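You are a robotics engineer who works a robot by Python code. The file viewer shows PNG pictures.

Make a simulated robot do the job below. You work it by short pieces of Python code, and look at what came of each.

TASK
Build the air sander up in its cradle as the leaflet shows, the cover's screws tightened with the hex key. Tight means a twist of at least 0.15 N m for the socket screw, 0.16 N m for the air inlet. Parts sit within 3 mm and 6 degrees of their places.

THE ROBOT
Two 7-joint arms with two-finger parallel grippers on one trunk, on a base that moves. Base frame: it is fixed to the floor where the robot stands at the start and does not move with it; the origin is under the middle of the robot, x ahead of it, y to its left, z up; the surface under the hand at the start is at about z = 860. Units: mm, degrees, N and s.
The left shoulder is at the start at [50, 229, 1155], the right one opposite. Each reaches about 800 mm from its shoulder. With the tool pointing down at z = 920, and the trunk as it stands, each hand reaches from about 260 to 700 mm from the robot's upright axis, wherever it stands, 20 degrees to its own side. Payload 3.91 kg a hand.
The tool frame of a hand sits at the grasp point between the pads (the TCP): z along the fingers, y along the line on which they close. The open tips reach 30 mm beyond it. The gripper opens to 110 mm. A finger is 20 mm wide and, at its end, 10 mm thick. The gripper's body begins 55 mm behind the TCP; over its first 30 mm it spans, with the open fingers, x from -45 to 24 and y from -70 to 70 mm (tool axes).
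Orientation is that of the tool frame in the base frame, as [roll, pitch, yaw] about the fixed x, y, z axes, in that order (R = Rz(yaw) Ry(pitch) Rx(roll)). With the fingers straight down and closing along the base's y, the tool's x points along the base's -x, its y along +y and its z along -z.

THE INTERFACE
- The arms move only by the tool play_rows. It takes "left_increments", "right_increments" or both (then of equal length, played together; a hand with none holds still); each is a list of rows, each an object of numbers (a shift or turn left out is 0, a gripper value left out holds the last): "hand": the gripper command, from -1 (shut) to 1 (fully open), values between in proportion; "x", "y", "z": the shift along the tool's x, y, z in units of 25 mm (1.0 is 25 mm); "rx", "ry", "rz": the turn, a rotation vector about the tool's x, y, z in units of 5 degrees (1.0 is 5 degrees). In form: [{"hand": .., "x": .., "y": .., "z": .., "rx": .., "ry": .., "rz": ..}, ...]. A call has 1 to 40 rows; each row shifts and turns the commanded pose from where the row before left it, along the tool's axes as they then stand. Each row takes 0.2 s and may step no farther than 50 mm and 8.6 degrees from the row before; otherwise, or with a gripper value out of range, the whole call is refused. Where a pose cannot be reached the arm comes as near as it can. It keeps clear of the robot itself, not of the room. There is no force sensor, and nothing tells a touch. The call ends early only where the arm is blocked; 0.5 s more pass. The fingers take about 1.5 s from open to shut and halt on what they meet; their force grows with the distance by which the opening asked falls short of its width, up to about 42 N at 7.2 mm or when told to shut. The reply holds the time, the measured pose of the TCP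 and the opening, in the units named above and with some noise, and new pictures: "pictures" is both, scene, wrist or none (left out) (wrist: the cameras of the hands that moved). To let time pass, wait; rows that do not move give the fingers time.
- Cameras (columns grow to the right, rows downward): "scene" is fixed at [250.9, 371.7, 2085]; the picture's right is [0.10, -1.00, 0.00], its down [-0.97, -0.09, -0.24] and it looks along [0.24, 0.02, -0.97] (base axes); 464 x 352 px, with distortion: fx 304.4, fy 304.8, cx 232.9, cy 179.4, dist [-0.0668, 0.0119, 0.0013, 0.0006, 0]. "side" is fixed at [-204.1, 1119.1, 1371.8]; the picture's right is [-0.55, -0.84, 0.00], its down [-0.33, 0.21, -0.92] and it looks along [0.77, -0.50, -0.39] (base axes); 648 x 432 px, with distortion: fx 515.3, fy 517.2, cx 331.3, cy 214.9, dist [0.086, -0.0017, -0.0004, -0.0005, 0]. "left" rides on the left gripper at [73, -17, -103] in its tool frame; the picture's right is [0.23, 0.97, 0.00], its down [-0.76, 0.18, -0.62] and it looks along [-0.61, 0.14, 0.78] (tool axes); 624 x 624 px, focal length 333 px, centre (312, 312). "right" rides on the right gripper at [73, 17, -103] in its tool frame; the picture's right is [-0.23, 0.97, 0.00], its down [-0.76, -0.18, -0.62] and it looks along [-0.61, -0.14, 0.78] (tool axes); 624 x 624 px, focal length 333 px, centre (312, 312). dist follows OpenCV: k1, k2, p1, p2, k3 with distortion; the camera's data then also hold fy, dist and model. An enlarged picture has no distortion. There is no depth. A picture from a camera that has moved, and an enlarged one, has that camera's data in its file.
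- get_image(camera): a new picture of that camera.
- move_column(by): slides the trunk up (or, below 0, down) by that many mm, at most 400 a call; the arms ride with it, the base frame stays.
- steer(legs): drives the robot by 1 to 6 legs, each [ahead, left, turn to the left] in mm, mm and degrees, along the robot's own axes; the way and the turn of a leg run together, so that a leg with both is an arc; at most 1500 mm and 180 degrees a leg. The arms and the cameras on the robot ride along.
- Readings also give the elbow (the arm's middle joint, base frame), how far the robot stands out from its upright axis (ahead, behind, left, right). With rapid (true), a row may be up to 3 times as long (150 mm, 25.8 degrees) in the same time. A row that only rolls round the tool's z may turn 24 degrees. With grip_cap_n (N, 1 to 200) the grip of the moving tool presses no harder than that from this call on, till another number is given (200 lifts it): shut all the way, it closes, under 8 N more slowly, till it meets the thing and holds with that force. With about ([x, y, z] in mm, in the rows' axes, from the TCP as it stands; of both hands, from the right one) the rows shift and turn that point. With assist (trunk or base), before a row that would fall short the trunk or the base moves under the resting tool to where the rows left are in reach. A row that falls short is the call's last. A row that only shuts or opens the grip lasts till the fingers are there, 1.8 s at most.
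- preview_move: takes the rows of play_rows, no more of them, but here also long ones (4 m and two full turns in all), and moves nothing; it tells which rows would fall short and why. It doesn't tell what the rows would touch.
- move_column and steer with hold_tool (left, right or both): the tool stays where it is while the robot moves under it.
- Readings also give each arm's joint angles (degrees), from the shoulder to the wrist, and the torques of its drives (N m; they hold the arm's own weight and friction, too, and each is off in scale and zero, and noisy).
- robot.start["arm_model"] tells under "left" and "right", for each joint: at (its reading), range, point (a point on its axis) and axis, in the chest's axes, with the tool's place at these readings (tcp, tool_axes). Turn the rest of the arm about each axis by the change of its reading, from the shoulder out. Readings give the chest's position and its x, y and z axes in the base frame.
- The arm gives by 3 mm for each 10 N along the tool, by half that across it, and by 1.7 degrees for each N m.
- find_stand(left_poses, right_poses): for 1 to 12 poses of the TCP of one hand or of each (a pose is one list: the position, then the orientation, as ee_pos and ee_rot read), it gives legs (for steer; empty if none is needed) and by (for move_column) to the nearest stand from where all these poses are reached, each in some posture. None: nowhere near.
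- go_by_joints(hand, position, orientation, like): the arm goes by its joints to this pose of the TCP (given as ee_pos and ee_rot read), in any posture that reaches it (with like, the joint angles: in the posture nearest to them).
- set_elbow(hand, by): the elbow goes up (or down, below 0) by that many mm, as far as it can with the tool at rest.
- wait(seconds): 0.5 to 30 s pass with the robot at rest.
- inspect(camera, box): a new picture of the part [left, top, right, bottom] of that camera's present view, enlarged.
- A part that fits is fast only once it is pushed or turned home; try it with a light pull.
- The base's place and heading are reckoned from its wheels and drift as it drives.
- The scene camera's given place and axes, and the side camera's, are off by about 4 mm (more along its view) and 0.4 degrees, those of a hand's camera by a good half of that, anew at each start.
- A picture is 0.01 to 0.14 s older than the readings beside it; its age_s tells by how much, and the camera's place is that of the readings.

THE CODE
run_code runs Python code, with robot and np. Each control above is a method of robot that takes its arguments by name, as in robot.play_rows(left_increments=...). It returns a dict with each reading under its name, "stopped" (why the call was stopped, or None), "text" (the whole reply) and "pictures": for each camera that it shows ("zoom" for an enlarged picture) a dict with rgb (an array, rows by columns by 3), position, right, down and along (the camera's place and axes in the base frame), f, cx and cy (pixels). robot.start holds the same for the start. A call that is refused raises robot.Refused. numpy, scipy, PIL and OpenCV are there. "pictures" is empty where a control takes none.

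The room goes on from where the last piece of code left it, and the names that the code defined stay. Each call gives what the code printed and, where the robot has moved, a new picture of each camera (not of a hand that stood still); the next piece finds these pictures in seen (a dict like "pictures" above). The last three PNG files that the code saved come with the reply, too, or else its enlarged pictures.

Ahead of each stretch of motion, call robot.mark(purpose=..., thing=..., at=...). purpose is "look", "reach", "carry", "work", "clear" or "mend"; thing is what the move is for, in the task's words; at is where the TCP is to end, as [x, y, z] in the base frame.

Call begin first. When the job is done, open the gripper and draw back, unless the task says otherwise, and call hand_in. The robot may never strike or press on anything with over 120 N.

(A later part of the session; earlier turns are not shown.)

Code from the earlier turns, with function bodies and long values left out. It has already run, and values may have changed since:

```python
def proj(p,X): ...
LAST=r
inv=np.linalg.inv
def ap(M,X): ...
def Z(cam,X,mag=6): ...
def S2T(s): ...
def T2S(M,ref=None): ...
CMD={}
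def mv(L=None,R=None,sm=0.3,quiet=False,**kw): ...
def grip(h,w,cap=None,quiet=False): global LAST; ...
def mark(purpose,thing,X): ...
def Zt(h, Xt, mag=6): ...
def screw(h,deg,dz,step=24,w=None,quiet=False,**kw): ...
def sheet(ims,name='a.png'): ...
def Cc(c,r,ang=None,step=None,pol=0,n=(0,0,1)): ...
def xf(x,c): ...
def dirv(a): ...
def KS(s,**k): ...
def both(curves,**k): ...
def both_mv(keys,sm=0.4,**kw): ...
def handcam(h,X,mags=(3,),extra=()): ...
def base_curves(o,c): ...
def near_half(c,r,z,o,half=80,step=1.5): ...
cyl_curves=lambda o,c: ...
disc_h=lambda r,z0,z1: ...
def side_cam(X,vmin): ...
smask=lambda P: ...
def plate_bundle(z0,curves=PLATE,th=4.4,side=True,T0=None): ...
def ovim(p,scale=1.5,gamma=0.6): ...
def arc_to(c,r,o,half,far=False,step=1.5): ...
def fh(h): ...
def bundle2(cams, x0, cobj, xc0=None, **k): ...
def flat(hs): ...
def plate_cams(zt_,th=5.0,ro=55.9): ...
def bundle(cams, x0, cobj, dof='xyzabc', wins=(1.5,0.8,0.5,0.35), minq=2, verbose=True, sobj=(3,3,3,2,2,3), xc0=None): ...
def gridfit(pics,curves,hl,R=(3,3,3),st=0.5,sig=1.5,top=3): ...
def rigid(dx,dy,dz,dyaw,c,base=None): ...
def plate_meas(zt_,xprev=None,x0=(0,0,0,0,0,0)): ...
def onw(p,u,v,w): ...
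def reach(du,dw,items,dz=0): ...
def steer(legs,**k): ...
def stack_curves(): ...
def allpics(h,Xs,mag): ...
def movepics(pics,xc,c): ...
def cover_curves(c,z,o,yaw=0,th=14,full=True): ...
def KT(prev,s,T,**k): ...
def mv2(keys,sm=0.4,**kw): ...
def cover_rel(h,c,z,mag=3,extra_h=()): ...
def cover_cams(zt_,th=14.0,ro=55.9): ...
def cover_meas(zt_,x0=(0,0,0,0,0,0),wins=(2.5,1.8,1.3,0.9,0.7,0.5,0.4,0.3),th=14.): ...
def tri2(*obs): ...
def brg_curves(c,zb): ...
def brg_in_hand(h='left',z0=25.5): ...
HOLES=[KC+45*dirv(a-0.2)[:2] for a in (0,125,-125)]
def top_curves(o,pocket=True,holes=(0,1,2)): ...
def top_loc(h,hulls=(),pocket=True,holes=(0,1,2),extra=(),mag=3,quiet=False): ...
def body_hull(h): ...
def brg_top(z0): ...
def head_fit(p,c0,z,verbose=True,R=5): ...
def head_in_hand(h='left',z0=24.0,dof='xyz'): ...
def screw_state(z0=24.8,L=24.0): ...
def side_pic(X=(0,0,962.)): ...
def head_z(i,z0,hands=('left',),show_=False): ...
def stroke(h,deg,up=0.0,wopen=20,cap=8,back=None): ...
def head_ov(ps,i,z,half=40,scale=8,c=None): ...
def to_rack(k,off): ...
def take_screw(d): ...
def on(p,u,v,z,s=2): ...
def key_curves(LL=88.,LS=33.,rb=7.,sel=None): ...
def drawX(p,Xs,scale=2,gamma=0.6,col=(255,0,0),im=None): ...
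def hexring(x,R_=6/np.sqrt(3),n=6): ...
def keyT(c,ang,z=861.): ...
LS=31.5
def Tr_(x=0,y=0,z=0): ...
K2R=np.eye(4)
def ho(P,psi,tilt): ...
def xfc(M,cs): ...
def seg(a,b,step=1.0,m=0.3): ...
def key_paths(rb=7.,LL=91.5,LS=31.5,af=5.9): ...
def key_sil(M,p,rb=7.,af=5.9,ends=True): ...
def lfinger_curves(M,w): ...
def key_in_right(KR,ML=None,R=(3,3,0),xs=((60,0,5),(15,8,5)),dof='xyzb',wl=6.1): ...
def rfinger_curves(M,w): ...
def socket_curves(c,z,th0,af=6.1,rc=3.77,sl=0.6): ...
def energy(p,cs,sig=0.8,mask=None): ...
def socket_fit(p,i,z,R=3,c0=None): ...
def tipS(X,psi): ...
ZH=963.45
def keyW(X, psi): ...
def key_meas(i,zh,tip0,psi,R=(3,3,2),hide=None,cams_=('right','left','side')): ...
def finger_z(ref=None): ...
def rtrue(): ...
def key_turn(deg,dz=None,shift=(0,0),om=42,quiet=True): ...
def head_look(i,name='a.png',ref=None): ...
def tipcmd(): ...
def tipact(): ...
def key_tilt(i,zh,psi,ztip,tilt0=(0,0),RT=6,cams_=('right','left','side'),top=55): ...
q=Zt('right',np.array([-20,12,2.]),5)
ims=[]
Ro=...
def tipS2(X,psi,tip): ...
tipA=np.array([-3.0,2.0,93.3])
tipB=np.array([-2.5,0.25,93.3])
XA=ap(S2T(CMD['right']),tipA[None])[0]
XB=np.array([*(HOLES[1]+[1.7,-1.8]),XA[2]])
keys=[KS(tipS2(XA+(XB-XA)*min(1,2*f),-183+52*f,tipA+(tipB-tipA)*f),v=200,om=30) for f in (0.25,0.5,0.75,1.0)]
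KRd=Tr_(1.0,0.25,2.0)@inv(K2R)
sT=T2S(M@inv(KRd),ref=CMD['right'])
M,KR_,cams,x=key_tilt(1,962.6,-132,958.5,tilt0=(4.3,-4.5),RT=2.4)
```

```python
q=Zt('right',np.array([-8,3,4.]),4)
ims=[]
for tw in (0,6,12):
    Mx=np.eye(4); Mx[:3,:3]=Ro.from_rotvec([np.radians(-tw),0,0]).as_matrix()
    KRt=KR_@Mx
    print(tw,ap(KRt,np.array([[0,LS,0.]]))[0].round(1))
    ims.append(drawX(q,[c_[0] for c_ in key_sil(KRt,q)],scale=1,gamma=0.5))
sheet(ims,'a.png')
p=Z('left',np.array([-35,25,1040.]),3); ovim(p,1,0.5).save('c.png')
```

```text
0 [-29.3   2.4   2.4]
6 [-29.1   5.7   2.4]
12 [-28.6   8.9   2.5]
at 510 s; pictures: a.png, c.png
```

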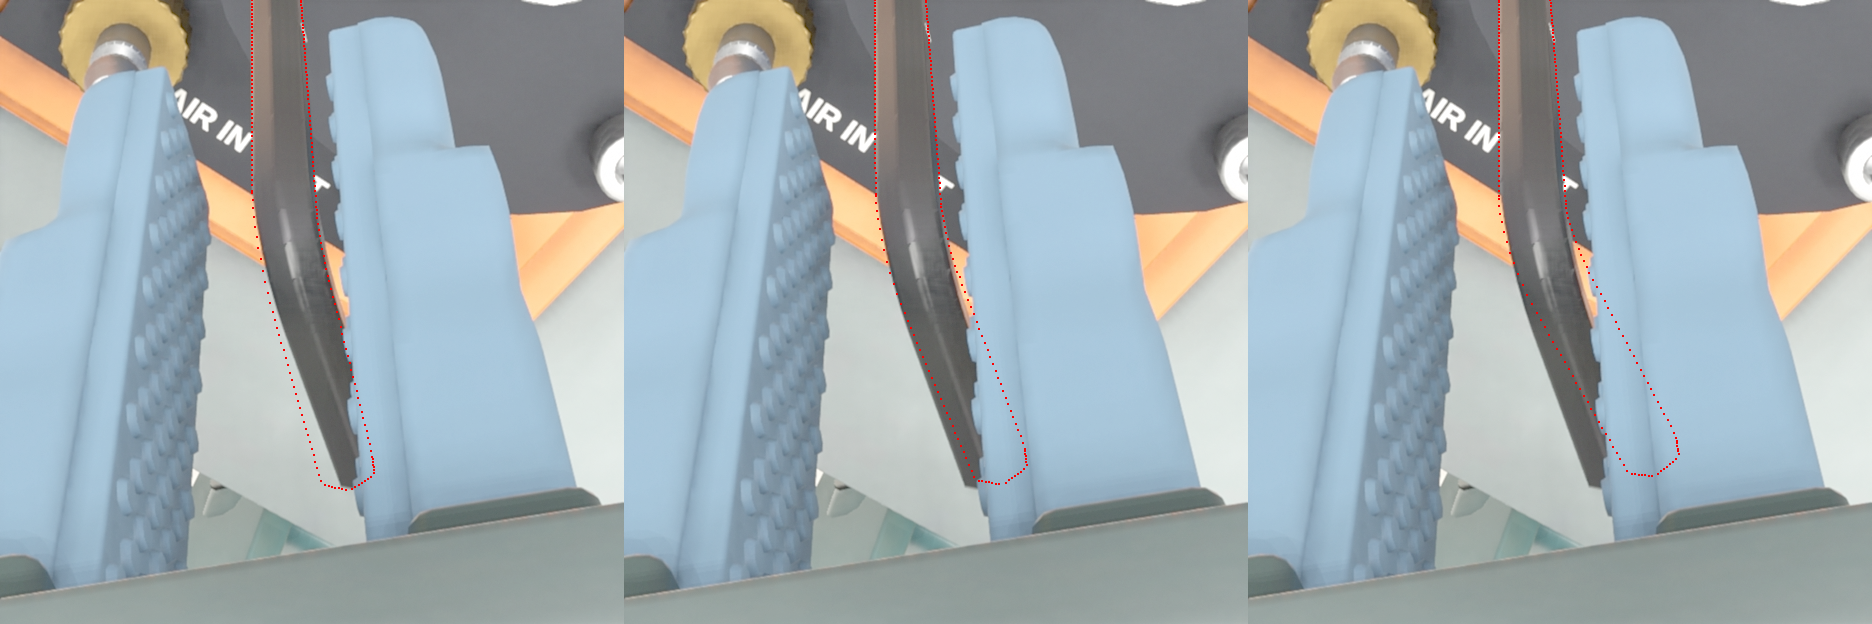

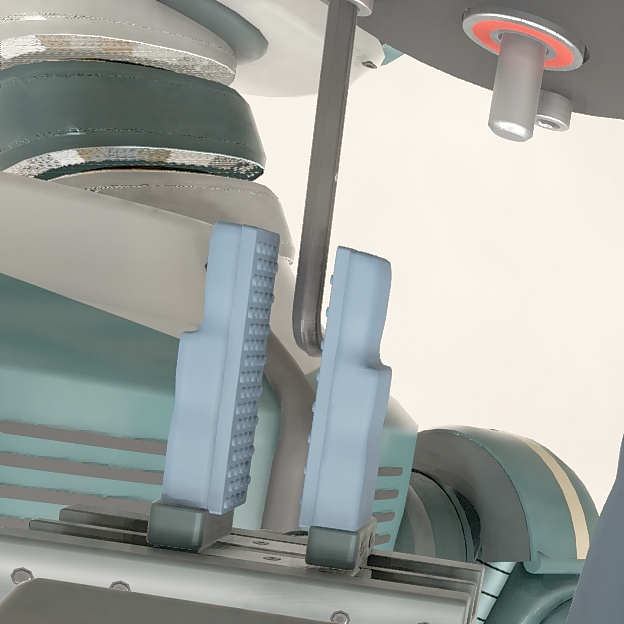

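```python
grip('right',0,cap=200)
M,KR_,cams,x=key_tilt(1,962.6,-132,958.5,tilt0=(3.9,-3.5),RT=2.4)
```

```text
right t=510.9 act [ -30.86   28.86 1052.26 -131.71    5.57    0.48] err [ 1.35  0.7   2.09  0.28 -0.23 -0.03] w 5.7
    q [113.4, -0.7, -92.9, 104.2, -72.8, 78.7, 55.4] tq [10.07, 1.37, 6.58, -2.23, -0.04, -0.12, 0.1] chest z 1156.8
grid [([2.75, -1.75, 0.0], 300)]
grid [([2.0, -0.25, 1.0], 462)]
grid [([0.0, 0.5, 0.5], 444)]
[[14.94  2.3  -3.5 ]
 [14.76  2.3  -3.9 ]
 [14.66  2.7  -4.3 ]]
cam 0 [ 2.66 -1.79  0.1  -0.   -0.    0.  ] S1:55(-0.01/0.05) M0:33(-0.05/0.05) M1:48(0.02/0.03)
cam 1 [2.45 0.11 1.1  0.   0.   0.  ] S1:24(0.01/0.04) S2:16(-0.09/0.09) S3:16(0.05/0.05) S4:38(-0.01/0.01) M0:52(-0.01/0.02) M1:53(0.01/0.02)
cam 2 [ 0.17  0.11 -0.01  0.   -0.    0.  ] S1:39(-0.01/0.06) S2:14(-0.09/0.11) S3:12(0.06/0.10) S4:33(-0.01/0.03) M0:54(0.04/0.04) M1:37(-0.16/0.16)
obj [-0.3  -0.24  0.    0.08 -0.14  0.  ] sd [0.11 0.09 0.13 0.16]
corner W [ -31.53   33.29 1049.75] tip W [-25.72  37.09 958.51] tilt 4.35
in tool: corner [ 3.05 -0.29  2.71] tip [ 0.85  0.75 94.18]
at 511 s; pictures: scene, right, side, a.png
```

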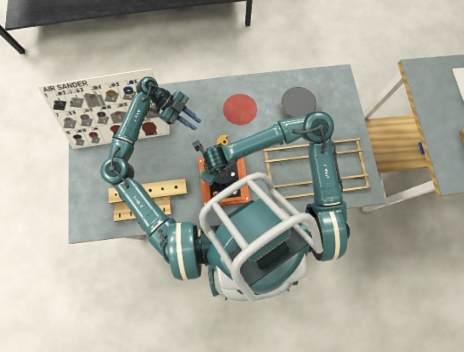

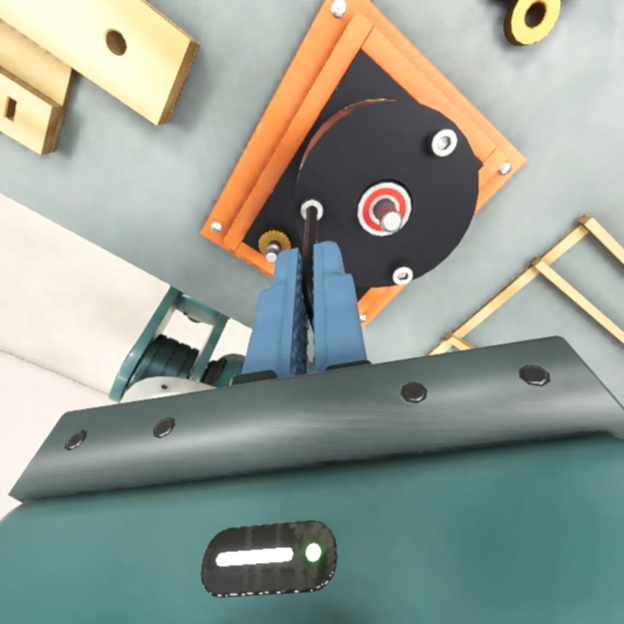

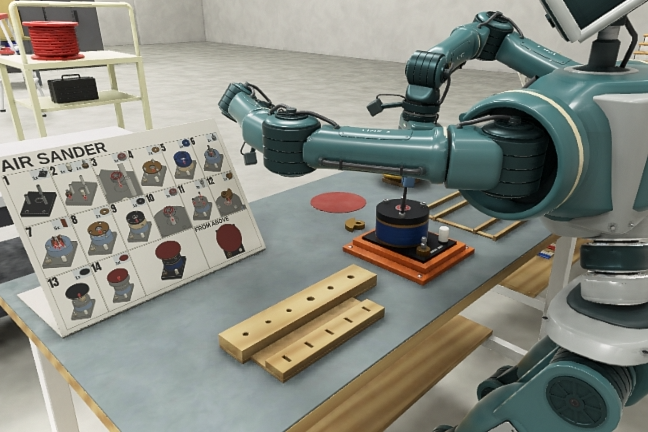

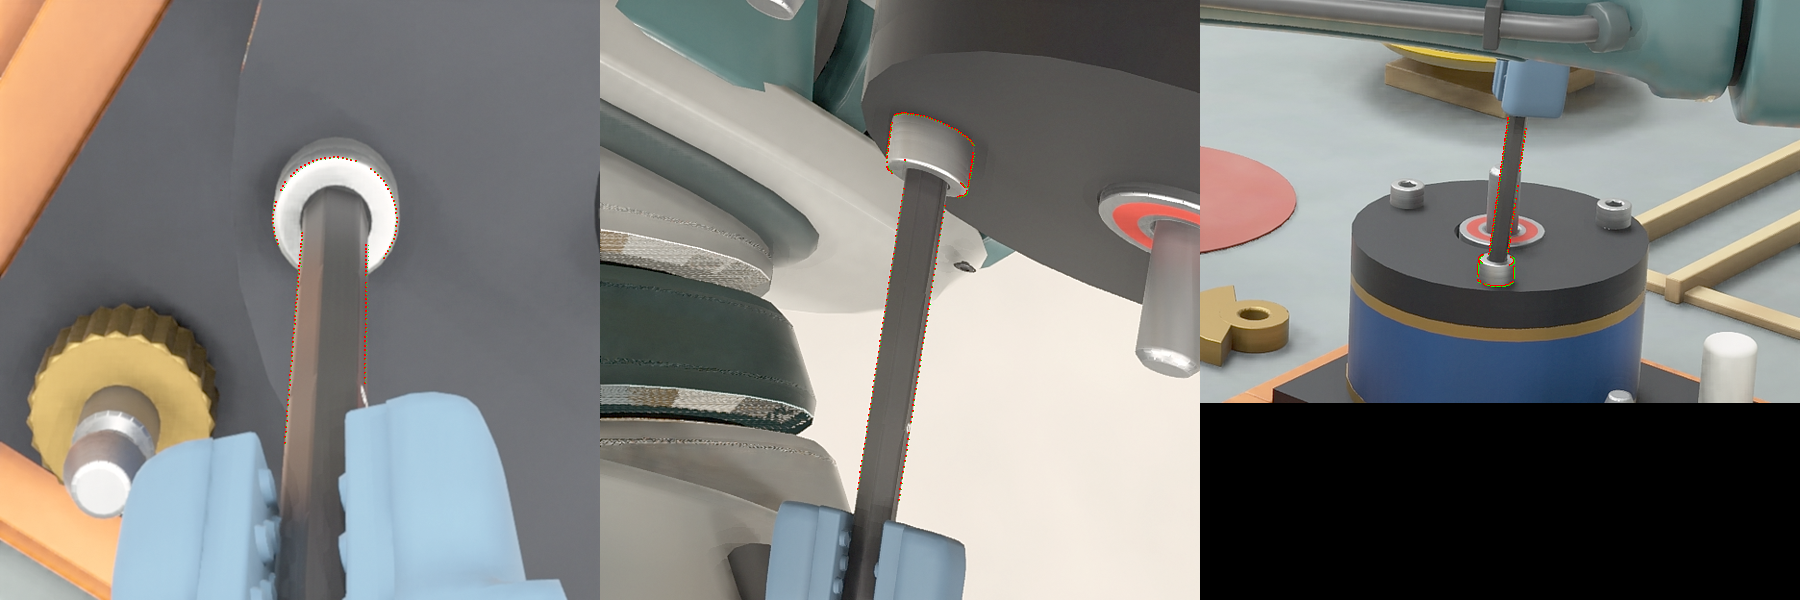

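```python
TIP=np.array([0.85,0.5,94.2])
t0=tipcmd(); print(t0)
mark('carry','hex key',tipS([*HOLES[2],ZH+4],75))
def tipS3(X,psi,pitch=0,roll=0):
    s=np.array([0,0,0,psi,pitch,roll],float); s[:3]=np.array(X,float)-S2T(s)[:3,:3]@TIP; return s
mv2([(None,tipS3(t0,-129.5,1.5,0.2),0.8),(None,tipS3(t0+[0,0,8],-129.5,1.0,0),0.6),(None,tipS3(t0+[0,0,18],-129.5),0.5)],sm=0.2)
def head_h(i,z0=962.6,cam='left'):
    p=Z(cam,np.array([*HOLES[i],z0-3]),6) if cam!='side' else side_pic((*HOLES[i],z0-3)); o=p['position']; c=np.array([*HOLES[i],z0])
    top=[Cc((*HOLES[i],z0),3.77,step=5)]
    st=[arc_to((*HOLES[i],z0-8),6.45,o,75,step=3)]
    for k in (-1,1):
        a=np.degrees(np.arctan2(o[1]-c[1],o[0]-c[0]))+k*89; q=HOLES[i]+6.48*dirv(a)[:2]; st.append(seg((*q,z0-7.5),(*q,z0-0.8),step=0.4))
    g=gridfit([p],st+top,[],R=(3,3,2.5),st=0.25,top=1,sig=1.0)
    cm=dict(pics=[p],static=st,moving=top,hs=[],hm=[],sig=(3,3,1.5,0.01,0.01,0.01),c=c)
    x,obs=bundle([cm],np.zeros(6),c,dof='z',wins=(0.5,0.35,0.25),xc0=[np.r_[g,0,0,0]],minq=1.0)
    u,v=proj(p,(c+[0,0,-3]+g)[None])[0]; s_=p['f']/((c-p['position'])@p['along']); hw=12*s_; sc_=320/hw
    return ovim(p,sc_,0.6).crop((int((u-hw)*sc_),int((v-hw)*sc_),int((u+hw)*sc_),int((v+hw)*sc_)))
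sheet([head_h(0),head_h(1)],'a.png')
```

```text
[-24.274  34.98  956.54 ]
right t=513.4 act [ -24.41   35.66 1070.45 -129.54    0.21    0.27] err [ 0.79  1.02  1.72 -0.04  0.21  0.27] w 5.6
    q [113.4, -3.4, -91.2, 96.4, -67.3, 85.1, 48.2] tq [10.64, 2.4, 6.42, -2.57, 0.02, 0.04, -0.01] chest z 1156.8
grid [([-0.5, -2.25, -0.5], 331)]
cam 0 [ 1.15 -0.54  0.44 -0.   -0.    0.  ] S0:50(0.00/0.01) S1:16(-0.04/0.04) S2:16(0.05/0.06) M0:71(-0.01/0.02)
obj [ 0.    0.   -0.11  0.    0.    0.  ] sd [0.09]
grid [([1.75, -0.25, 0.75], 341)]
cam 0 [ 1.85 -0.25  0.82 -0.   -0.    0.  ] S0:50(0.00/0.01) S1:16(-0.11/0.11) S2:16(0.05/0.05) M0:66(-0.00/0.01)
obj [ 0.    0.   -0.06  0.    0.    0.  ] sd [0.09]
at 513 s; pictures: scene, right, side, a.png
```

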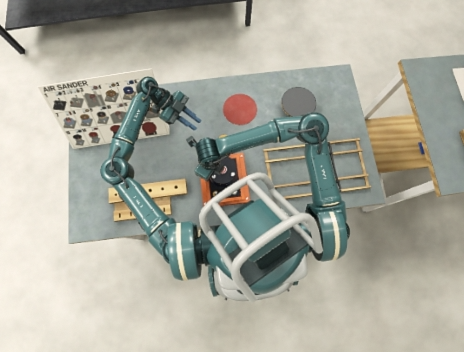

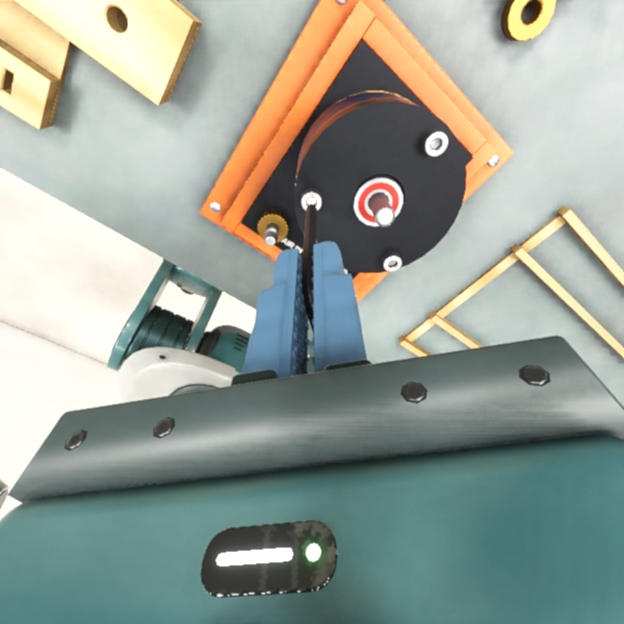

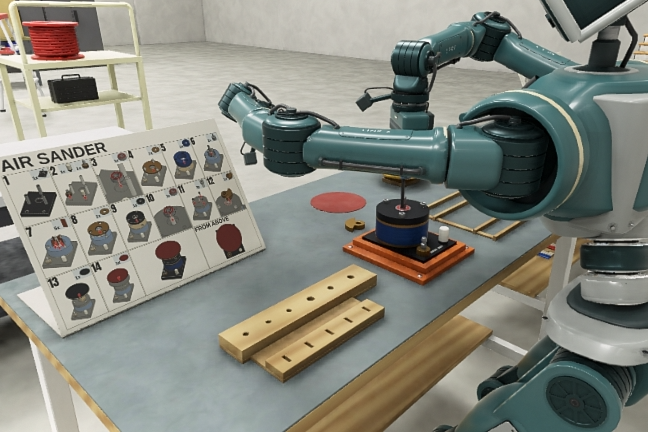

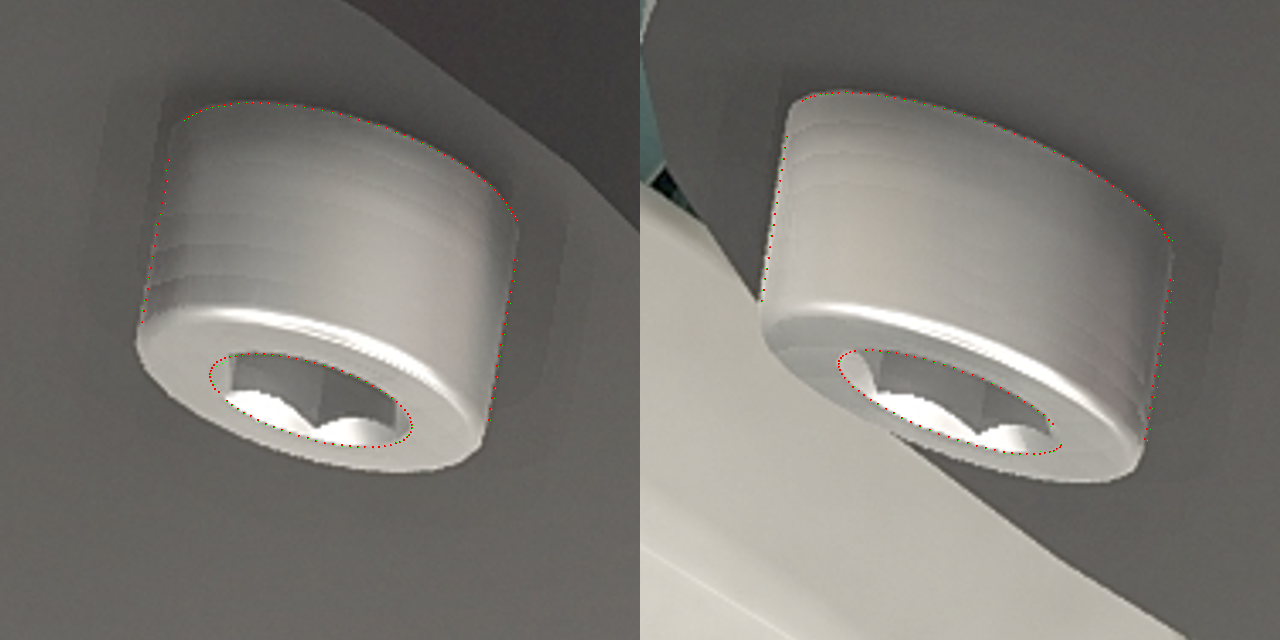

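```python
ims=[]
for i in range(3):
    out=[]
    for rep in range(2):
        p=side_pic((*HOLES[i],960)); o=p['position']; z0=962.6 if i<2 else 963.3; c=np.array([*HOLES[i],z0])
        st=[Cc((*HOLES[i],z0),3.77,step=6),Cc((*HOLES[i],z0-0.3),6.4,step=4),arc_to((*HOLES[i],z0-8),6.45,o,75,step=4)]
        for k in (-1,1):
            a=np.degrees(np.arctan2(o[1]-c[1],o[0]-c[0]))+k*89; q=HOLES[i]+6.48*dirv(a)[:2]; st.append(seg((*q,z0-7.5),(*q,z0-0.8),step=0.4))
        cm=dict(pics=[p],static=st,moving=[],hs=[],hm=[],sig=(1,1,1,0.01,0.01,0.01),c=c)
        x,obs=bundle([cm],np.zeros(6),c,dof='',wins=(0.8,0.5,0.35),minq=1.0,verbose=False)
        d=proj(p,(c+x[:3])[None])[0]-proj(p,c[None])[0]; dz=proj(p,(c+[0,0,1])[None])[0]-proj(p,c[None])[0]
        out.append(z0+d@dz/(dz@dz))
    print(i,np.round(out,2))
for i in (0,2):
    p=Z('right',np.array([*HOLES[i],962.6]),6)
    if i==0:
        c,th,im=socket_fit(p,i,962.6 if i==0 else 963.3,R=4); ims.append(im)
    else: ims.append(ovim(p,1,0.7))
sheet(ims,'a.png')
```

```text
0 [962.37 962.37]
1 [962.59 962.59]
2 [963.29 963.28]
grid [([2.600000000000006, -1.3999999999999977, 0.0], 279)]
 c [ 47.58  -1.41 962.6 ] dia 7.53 n 115 med 0.10 in 1.00
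screw 0 c [47.58 -1.41] vertex dir 56.0 E 2.69 1.95
at 513 s; pictures: a.png
```

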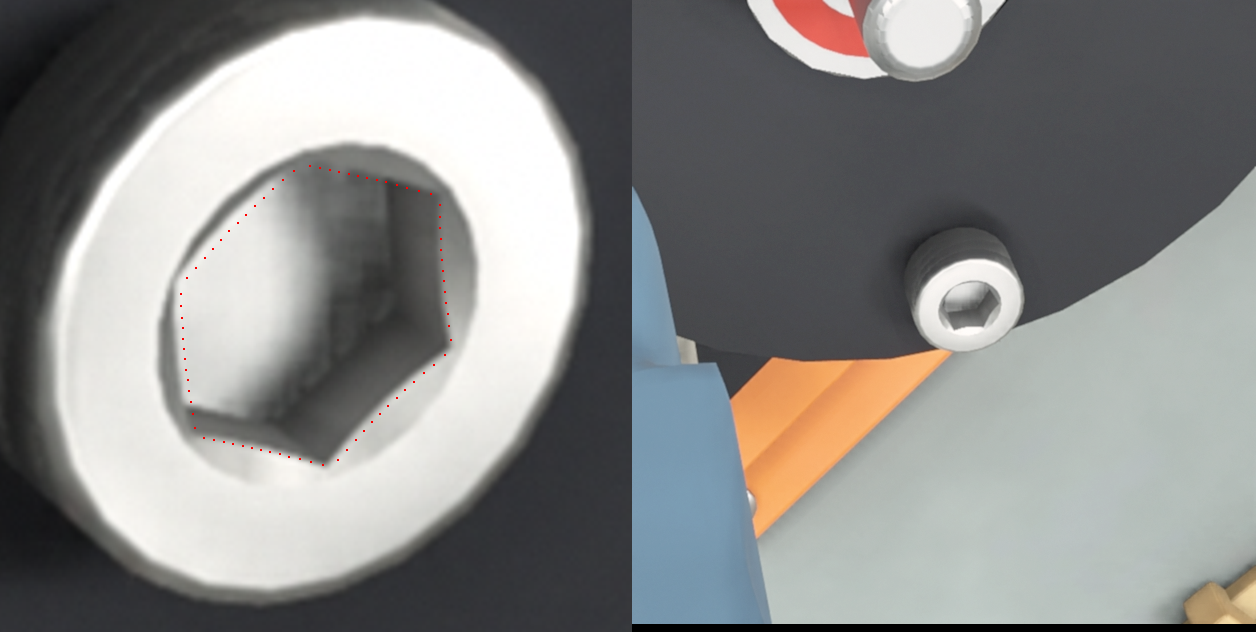

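```python
z1=tipcmd()[2]; H2=HOLES[2]+np.array([1.8,-1.0]); ZH2=963.35
mv2([(None,tipS([-29,0,z1+2],-95),0.9),(None,tipS([*H2,z1],-60),0.9)],sm=0.4,quiet=True)
screw('right',-(75+60-12),0,quiet=True)
mv2([(None,tipS([*H2,ZH2+1.5],75),0.9)],sm=0.3)
d,cams=key_meas(2,ZH2,np.array([*HOLES[2],ZH2+4]),75)
```

```text
right t=519.4 act [ -23.53  -33.79 1061.59   75.23    0.08   -0.3 ] err [-0.1   3.09  2.54  0.23  0.08 -0.3 ] w 5.6
    q [97.6, 8.2, -79.0, 109.7, -78.9, 98.8, -152.1] tq [10.65, -0.53, 6.93, -0.84, -0.05, 0.1, -0.02] chest z 1158.9
grid [([2.0, -1.25, 0.0], 302)]
grid [([2.5, 0.75, 0.75], 328)]
grid [([0.0, 0.0, 0.0], 478)]
key grid [ 0.    2.5  -0.75]
cam 0 [ 2.08 -1.19  0.09 -0.01 -0.01  0.  ] S0:29(0.04/0.04) S1:62(-0.00/0.04) M0:41(-0.01/0.02) M1:37(-0.01/0.05) M2:21(0.00/0.11)
cam 1 [ 0.9  -1.02  0.19  0.01  0.02 -0.  ] S0:57(-0.01/0.03) S1:51(0.10/0.10) S2:16(0.00/0.02) S4:26(0.02/0.03) M0:46(0.02/0.05) M1:40(-0.05/0.05) M2:14(-0.01/0.02)
cam 2 [ 0.01  0.06 -0.07  0.   -0.   -0.  ] S0:41(-0.06/0.11) S1:71(0.13/0.16) S2:10(-0.29/0.29) S3:15(0.03/0.05) S4:28(0.01/0.03) M0:33(-0.01/0.07) M1:46(0.05/0.08) M2:21(0.01/0.06)
obj [ 0.03  2.95 -0.86  0.65 -0.04  0.  ] sd [0.07 0.09 0.08 0.17 0.14]
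tip - socket [0.03 2.95 3.14]
at 519 s; pictures: scene, right, side, a.png
```

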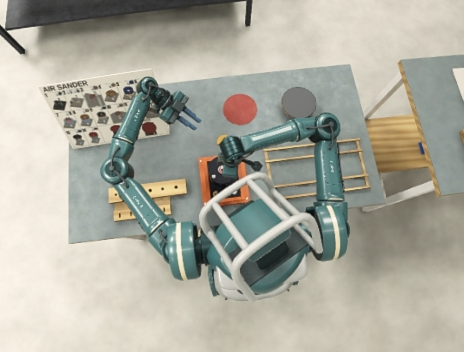

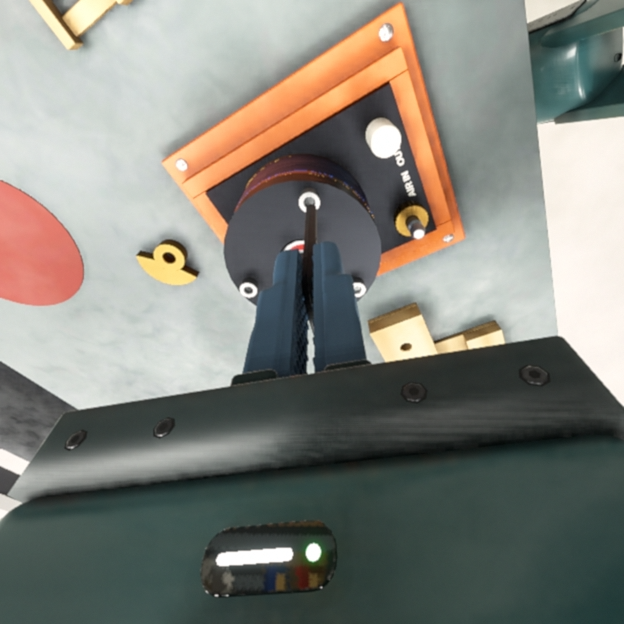

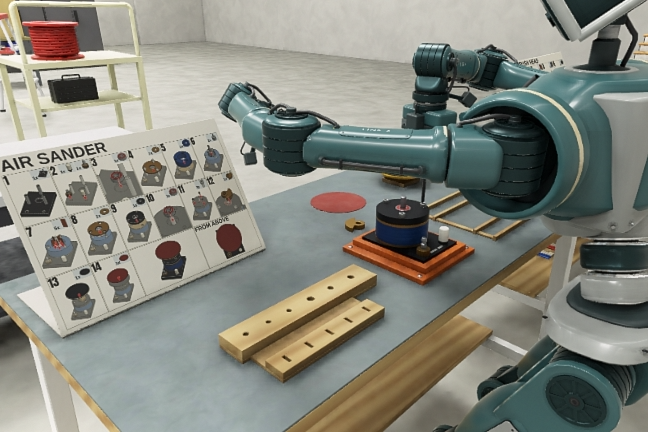

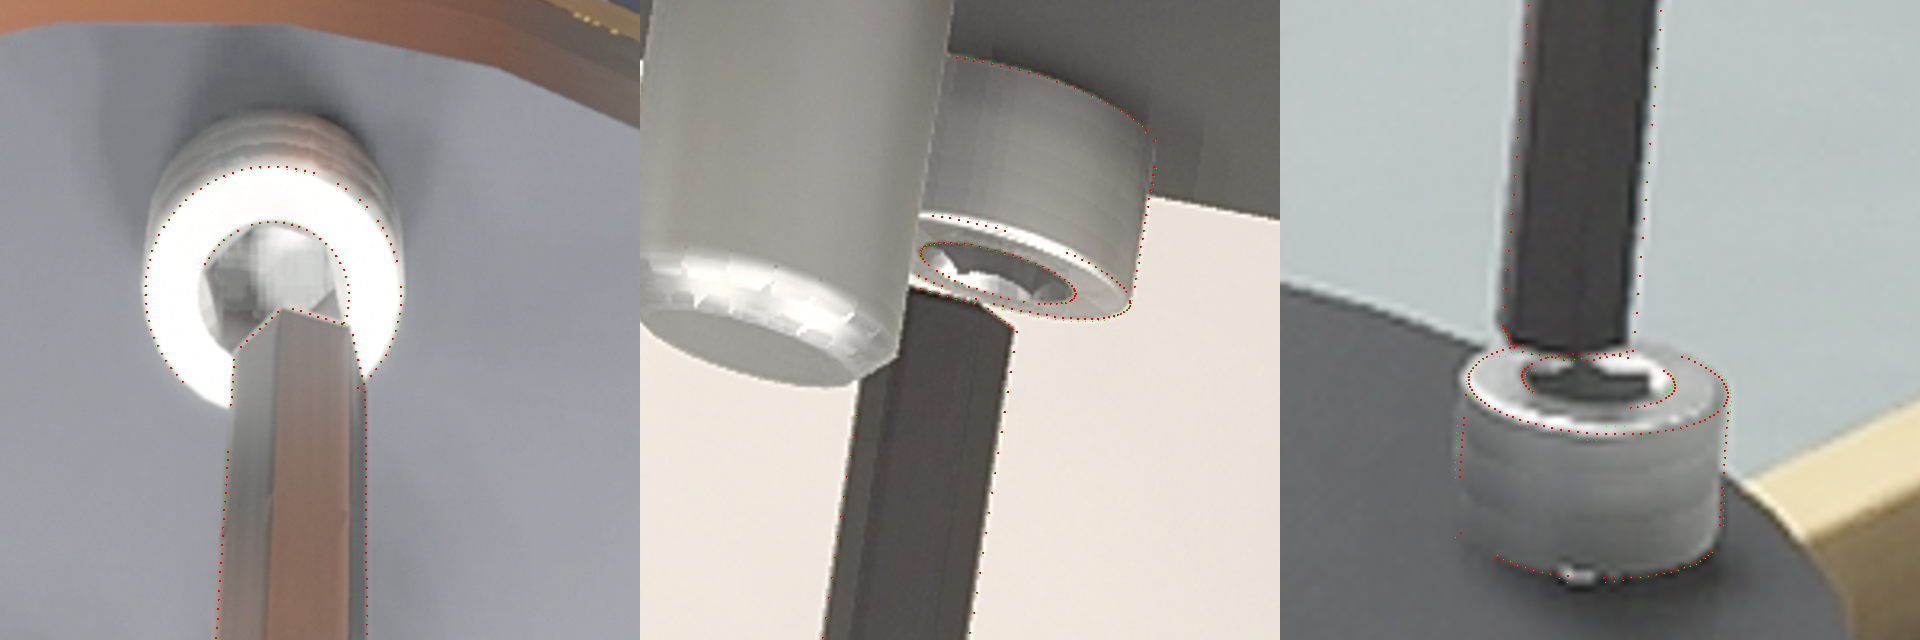

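```python
mark('work','hex key in socket screw',tipS([*HOLES[2],ZH2-4],75))
t0=tipcmd()
mv2([(None,tipS(t0+[0,-2.8,-1.2],75),0.6),(None,tipS(t0+[0,-2.8,-4.3],75),0.7)],sm=0.2)
d,cams=key_meas(2,ZH2,np.array([*HOLES[2],ZH2-0.5]),75,R=(2,2,1.5),hide=ZH2+0.3)
```

```text
right t=521.0 act [ -23.41  -36.61 1058.25   75.29   -0.01   -0.15] err [ 0.03  3.07  3.5   0.29 -0.01 -0.15] w 5.6
    q [97.1, 8.9, -79.3, 110.4, -79.3, 98.6, -152.1] tq [9.81, -0.23, 5.73, -0.83, -0.23, 0.06, 0.05] chest z 1158.9
grid [([2.0, -0.75, 0.0], 305)]
grid [([-0.5, -2.5, -0.5], 274)]
grid [([0.25, -0.5, -0.25], 445)]
key grid [ 0.25 -0.25 -0.5 ]
cam 0 [ 2.06 -0.5  -0.03 -0.   -0.   -0.  ] S0:10(0.01/0.03) S1:64(0.00/0.03) M0:40(-0.01/0.02) M1:44(-0.02/0.03)
cam 1 [ 0.57 -1.42  0.02  0.01  0.02  0.  ] S0:14(-0.04/0.05) S1:39(0.09/0.10) S2:16(0.02/0.04) S4:25(-0.00/0.03) M0:45(-0.01/0.06) M1:45(-0.02/0.06)
cam 2 [ 0.08  0.14 -0.15  0.   -0.    0.  ] S1:57(0.05/0.10) S2:11(-0.19/0.20) S3:15(0.13/0.13) S4:36(0.01/0.09) M0:32(-0.01/0.06) M1:45(0.01/0.12)
obj [-0.   -0.38 -0.5   0.61  0.11  0.  ] sd [0.09 0.12 3.   0.2  0.16]
tip - socket [-0.   -0.38 -1.  ]
at 521 s; pictures: scene, right, side, a.png
```

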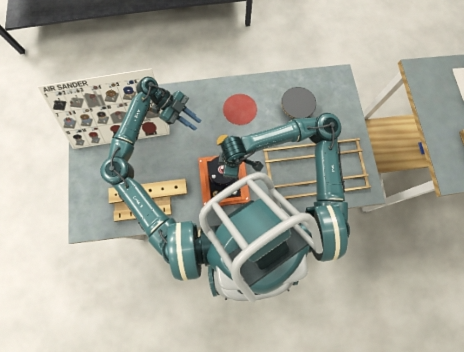

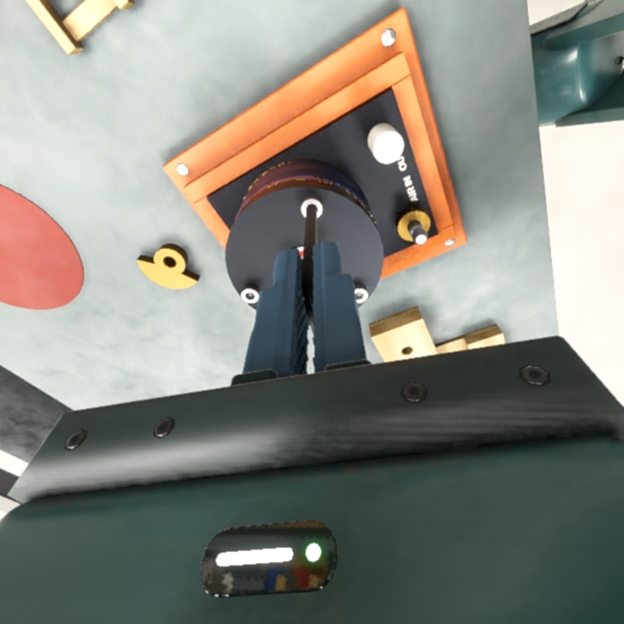

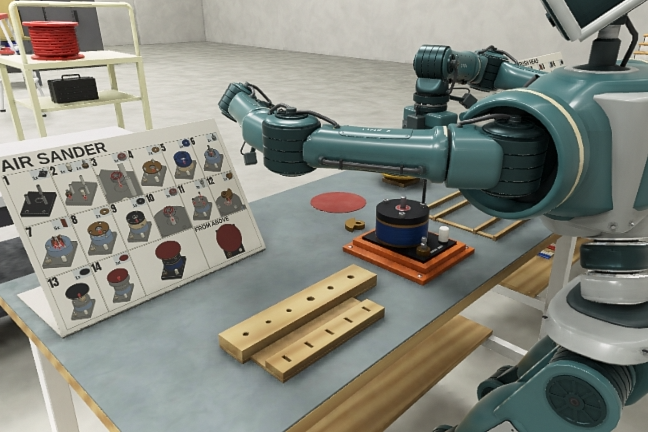

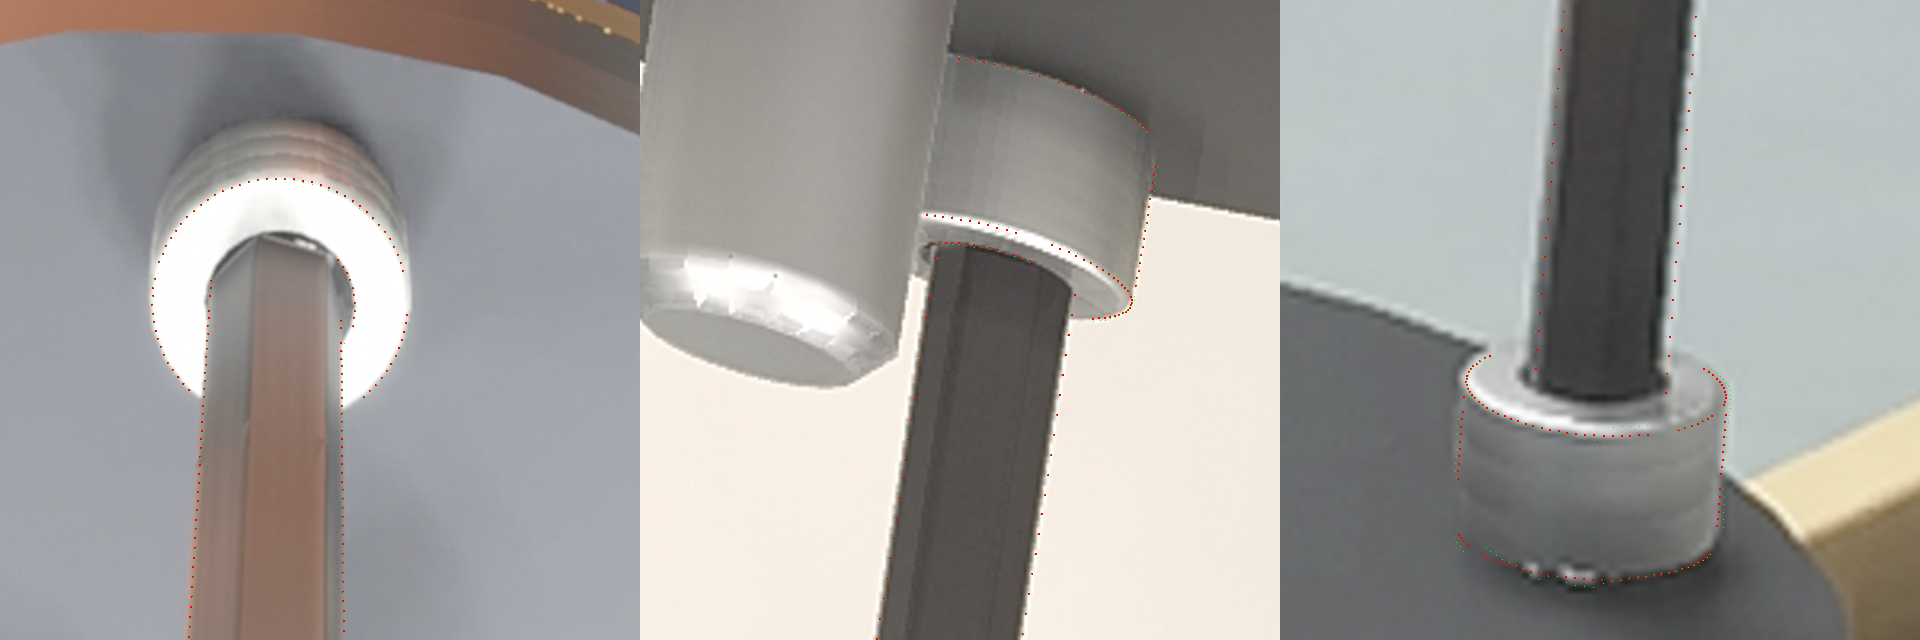

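```python
t0=tipcmd()
mv2([(None,tipS(t0+[-0.1,0.7,-0.3],75),0.6)],sm=0.2)
d,cams=key_meas(2,ZH2,np.array([*HOLES[2],ZH2-0.5]),75,R=(2,2,1.5),hide=ZH2+0.3)
```

```text
right t=522.1 act [ -23.92  -38.29 1056.4    75.23   -0.27   -0.2 ] err [-0.39  0.69  1.95  0.23 -0.27 -0.2 ] w 5.6
    q [96.9, 9.1, -79.4, 110.8, -79.7, 98.3, -152.0] tq [9.82, 0.57, 6.23, -0.92, -0.01, 0.35, 0.01] chest z 1158.9
grid [([1.75, -1.75, 0.0], 306)]
grid [([1.75, 0.0, 0.5], 280)]
grid [([0.25, -0.5, -0.25], 443)]
key grid [ 0.25 -0.5  -0.5 ]
cam 0 [ 1.92 -1.69 -0.02  0.    0.    0.  ] S0:8(0.04/0.04) S1:69(-0.01/0.04) M0:37(-0.01/0.02) M1:41(0.01/0.03)
cam 1 [ 0.64 -1.25  0.07  0.01  0.01  0.  ] S1:37(0.10/0.10) S2:16(-0.01/0.02) S4:27(-0.01/0.02) M0:44(0.01/0.06) M1:45(-0.01/0.06)
cam 2 [ 0.07  0.13 -0.15  0.   -0.   -0.  ] S1:58(0.05/0.10) S2:12(-0.19/0.23) S3:15(0.11/0.11) S4:35(0.01/0.09) M0:33(0.01/0.08) M1:45(0.01/0.15)
obj [-0.18 -0.46 -0.5   0.65  0.14  0.  ] sd [0.09 0.12 3.   0.2  0.16]
tip - socket [-0.18 -0.46 -1.  ]
at 522 s; pictures: scene, side, a.png
```

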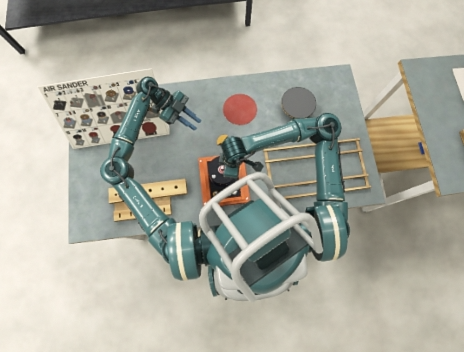

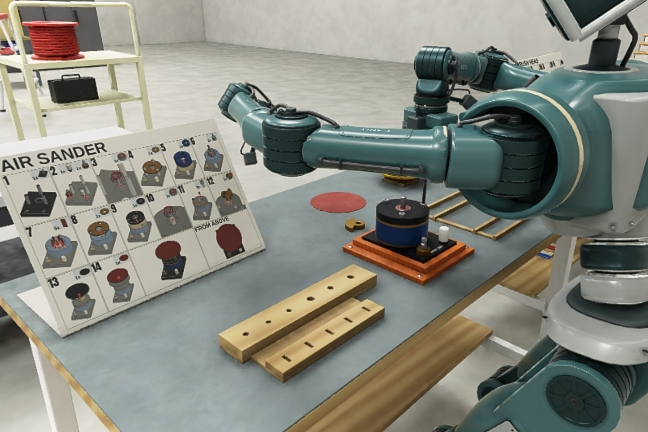

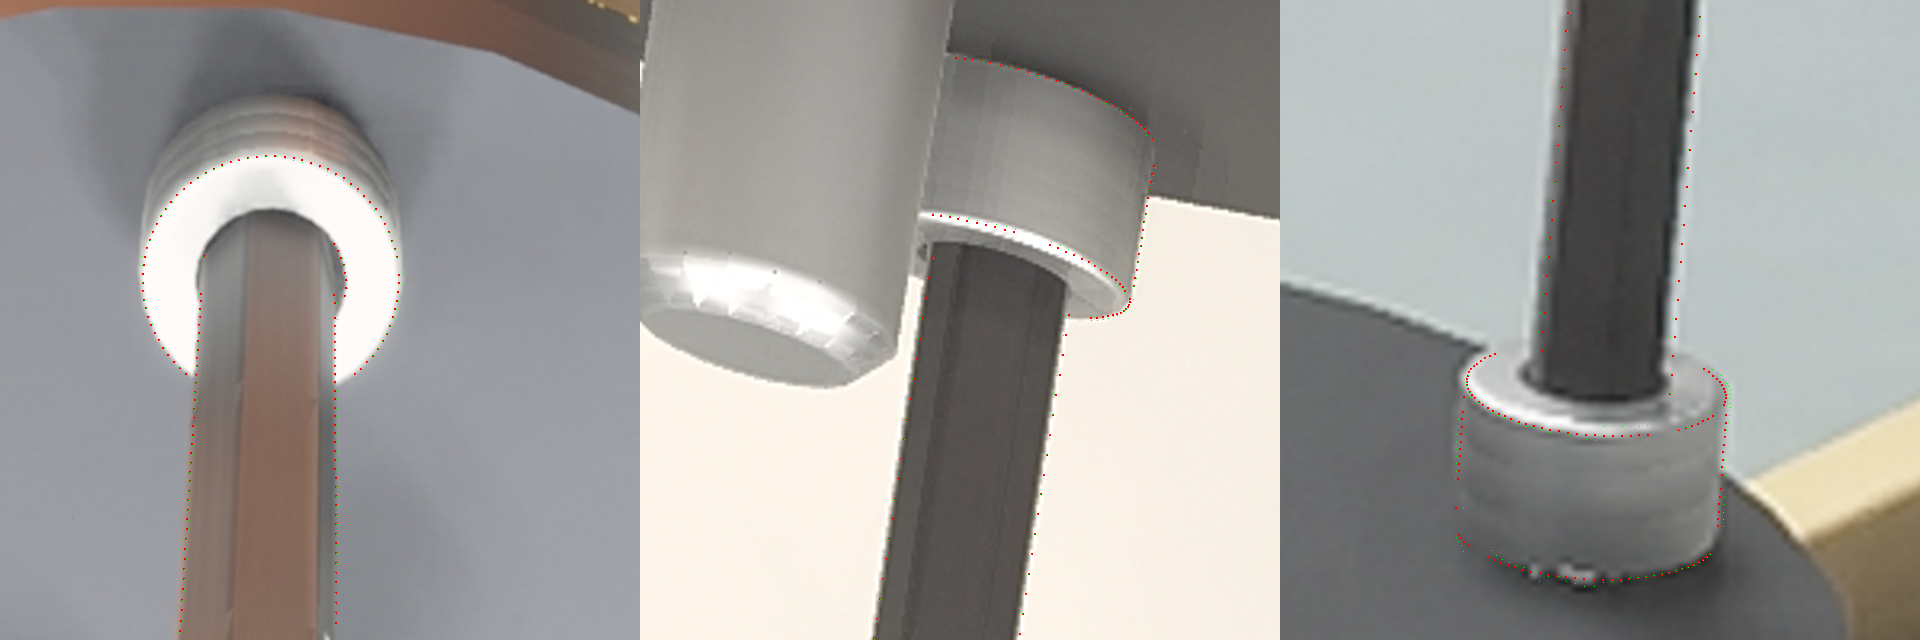

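```python
t0=tipcmd(); TQ=[]
mv2([(None,tipS(t0+[0,0.8,-3.0],75),0.7)],sm=0.2)
print(tipcmd(),tipact())
key_turn(150); print(tipact()-tipcmd())
a,b,p=head_look(2); sheet([a,b],'a.png')
```

```text
right t=523.3 act [ -25.    -36.23 1052.43   75.2     0.08   -0.12] err [-1.47  1.95  0.98  0.2   0.08 -0.12] w 5.2
    q [96.7, 8.9, -79.7, 110.7, -79.8, 98.3, -151.9] tq [10.26, -0.55, 5.61, -0.68, -0.09, 0.09, 0.01] chest z 1158.9
[-24.239 -38.872 957.25 ] [-25.545 -37.101 958.233]
psi cmd -75.0 err 0.18 tilt (-0.54 0.44) dz 1.94 w 5.20 tq5-7 [0.37, -0.83, 0.08] j7 -4.3
[0.207 0.799 1.94 ]
at 528 s; pictures: scene, right, side, a.png
```

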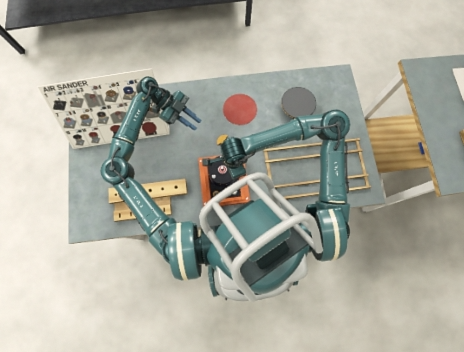

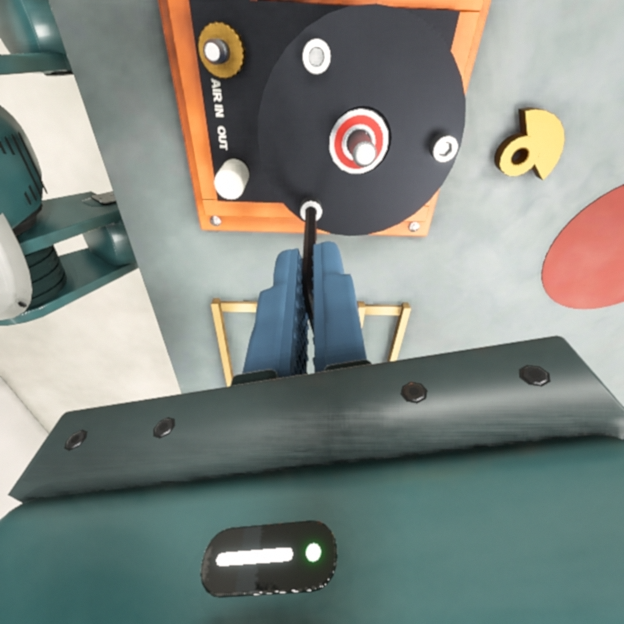

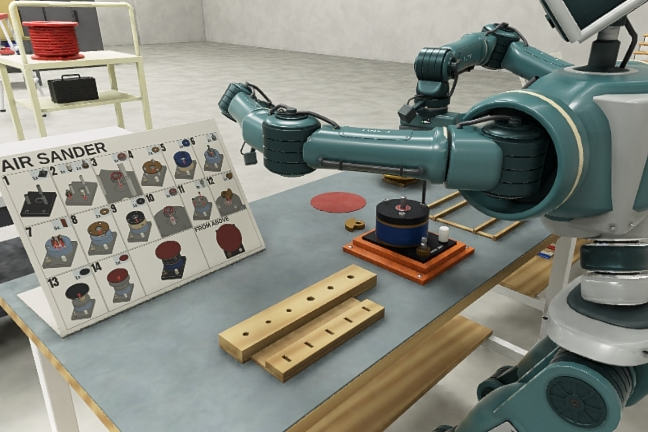

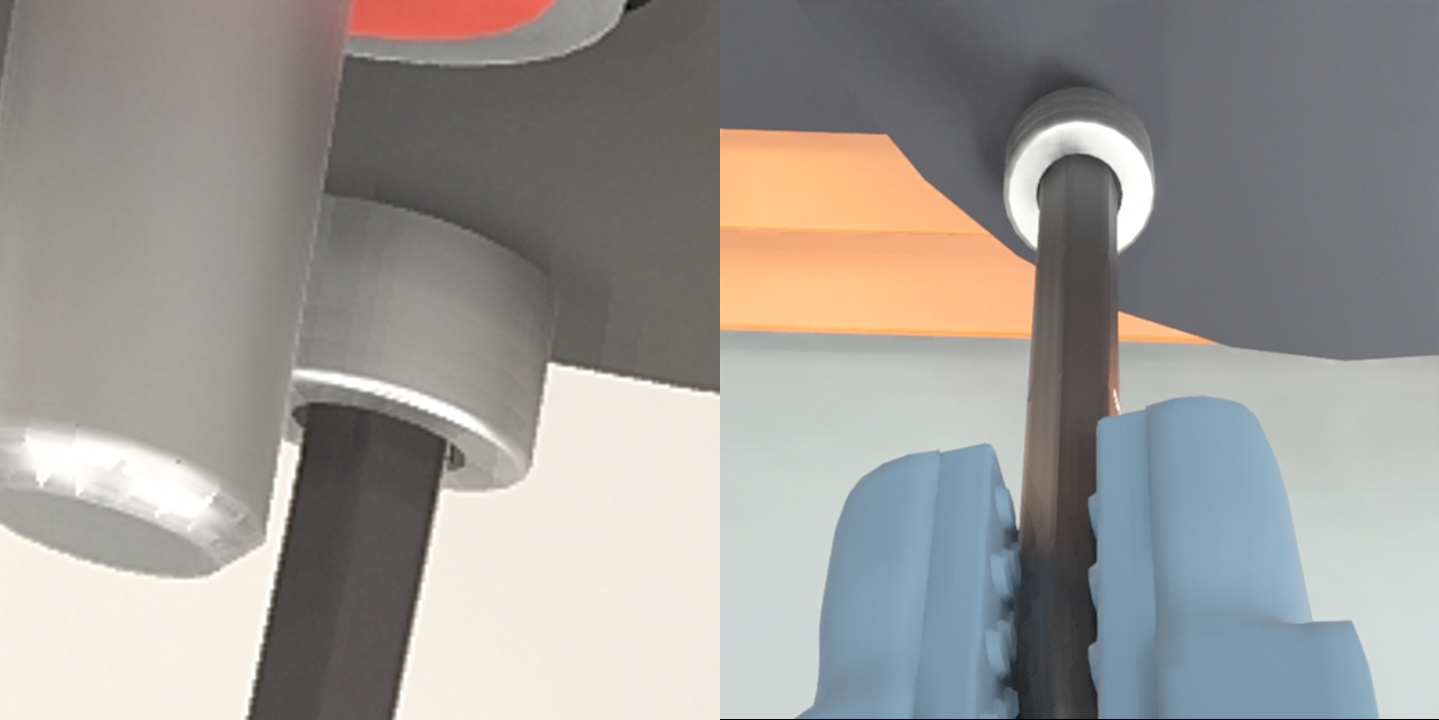

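```python
key_turn(45,shift=(1.0,-0.9))
while CMD['right'][3]>-235:
    tq=LAST['right_joint torques'][6]
    if tq>0.30 or LAST['right_width']>5.9: break
    key_turn(25 if tq<0.13 else (15 if tq<0.22 else 10))
a,b,p=head_look(2); sheet([a,b],'a.png')
```

```text
psi cmd -120.0 err 0.15 tilt (0.06 0.15) dz 2.01 w 5.20 tq5-7 [-0.31, -0.23, 0.09] j7 38.7
psi cmd -145.0 err 0.47 tilt (0.00 0.03) dz 1.50 w 5.20 tq5-7 [-0.47, 0.09, 0.1] j7 62.0
psi cmd -170.0 err 0.37 tilt (0.05 -0.04) dz 1.15 w 5.50 tq5-7 [-0.57, -0.13, 0.19] j7 85.8
psi cmd -185.0 err 0.39 tilt (0.07 0.21) dz 2.40 w 5.50 tq5-7 [-0.71, -0.03, 0.25] j7 99.8
psi cmd -195.0 err 0.60 tilt (0.15 0.16) dz 1.45 w 5.50 tq5-7 [-0.28, 0.02, 0.34] j7 109.2
at 534 s; pictures: scene, right, side, a.png
```

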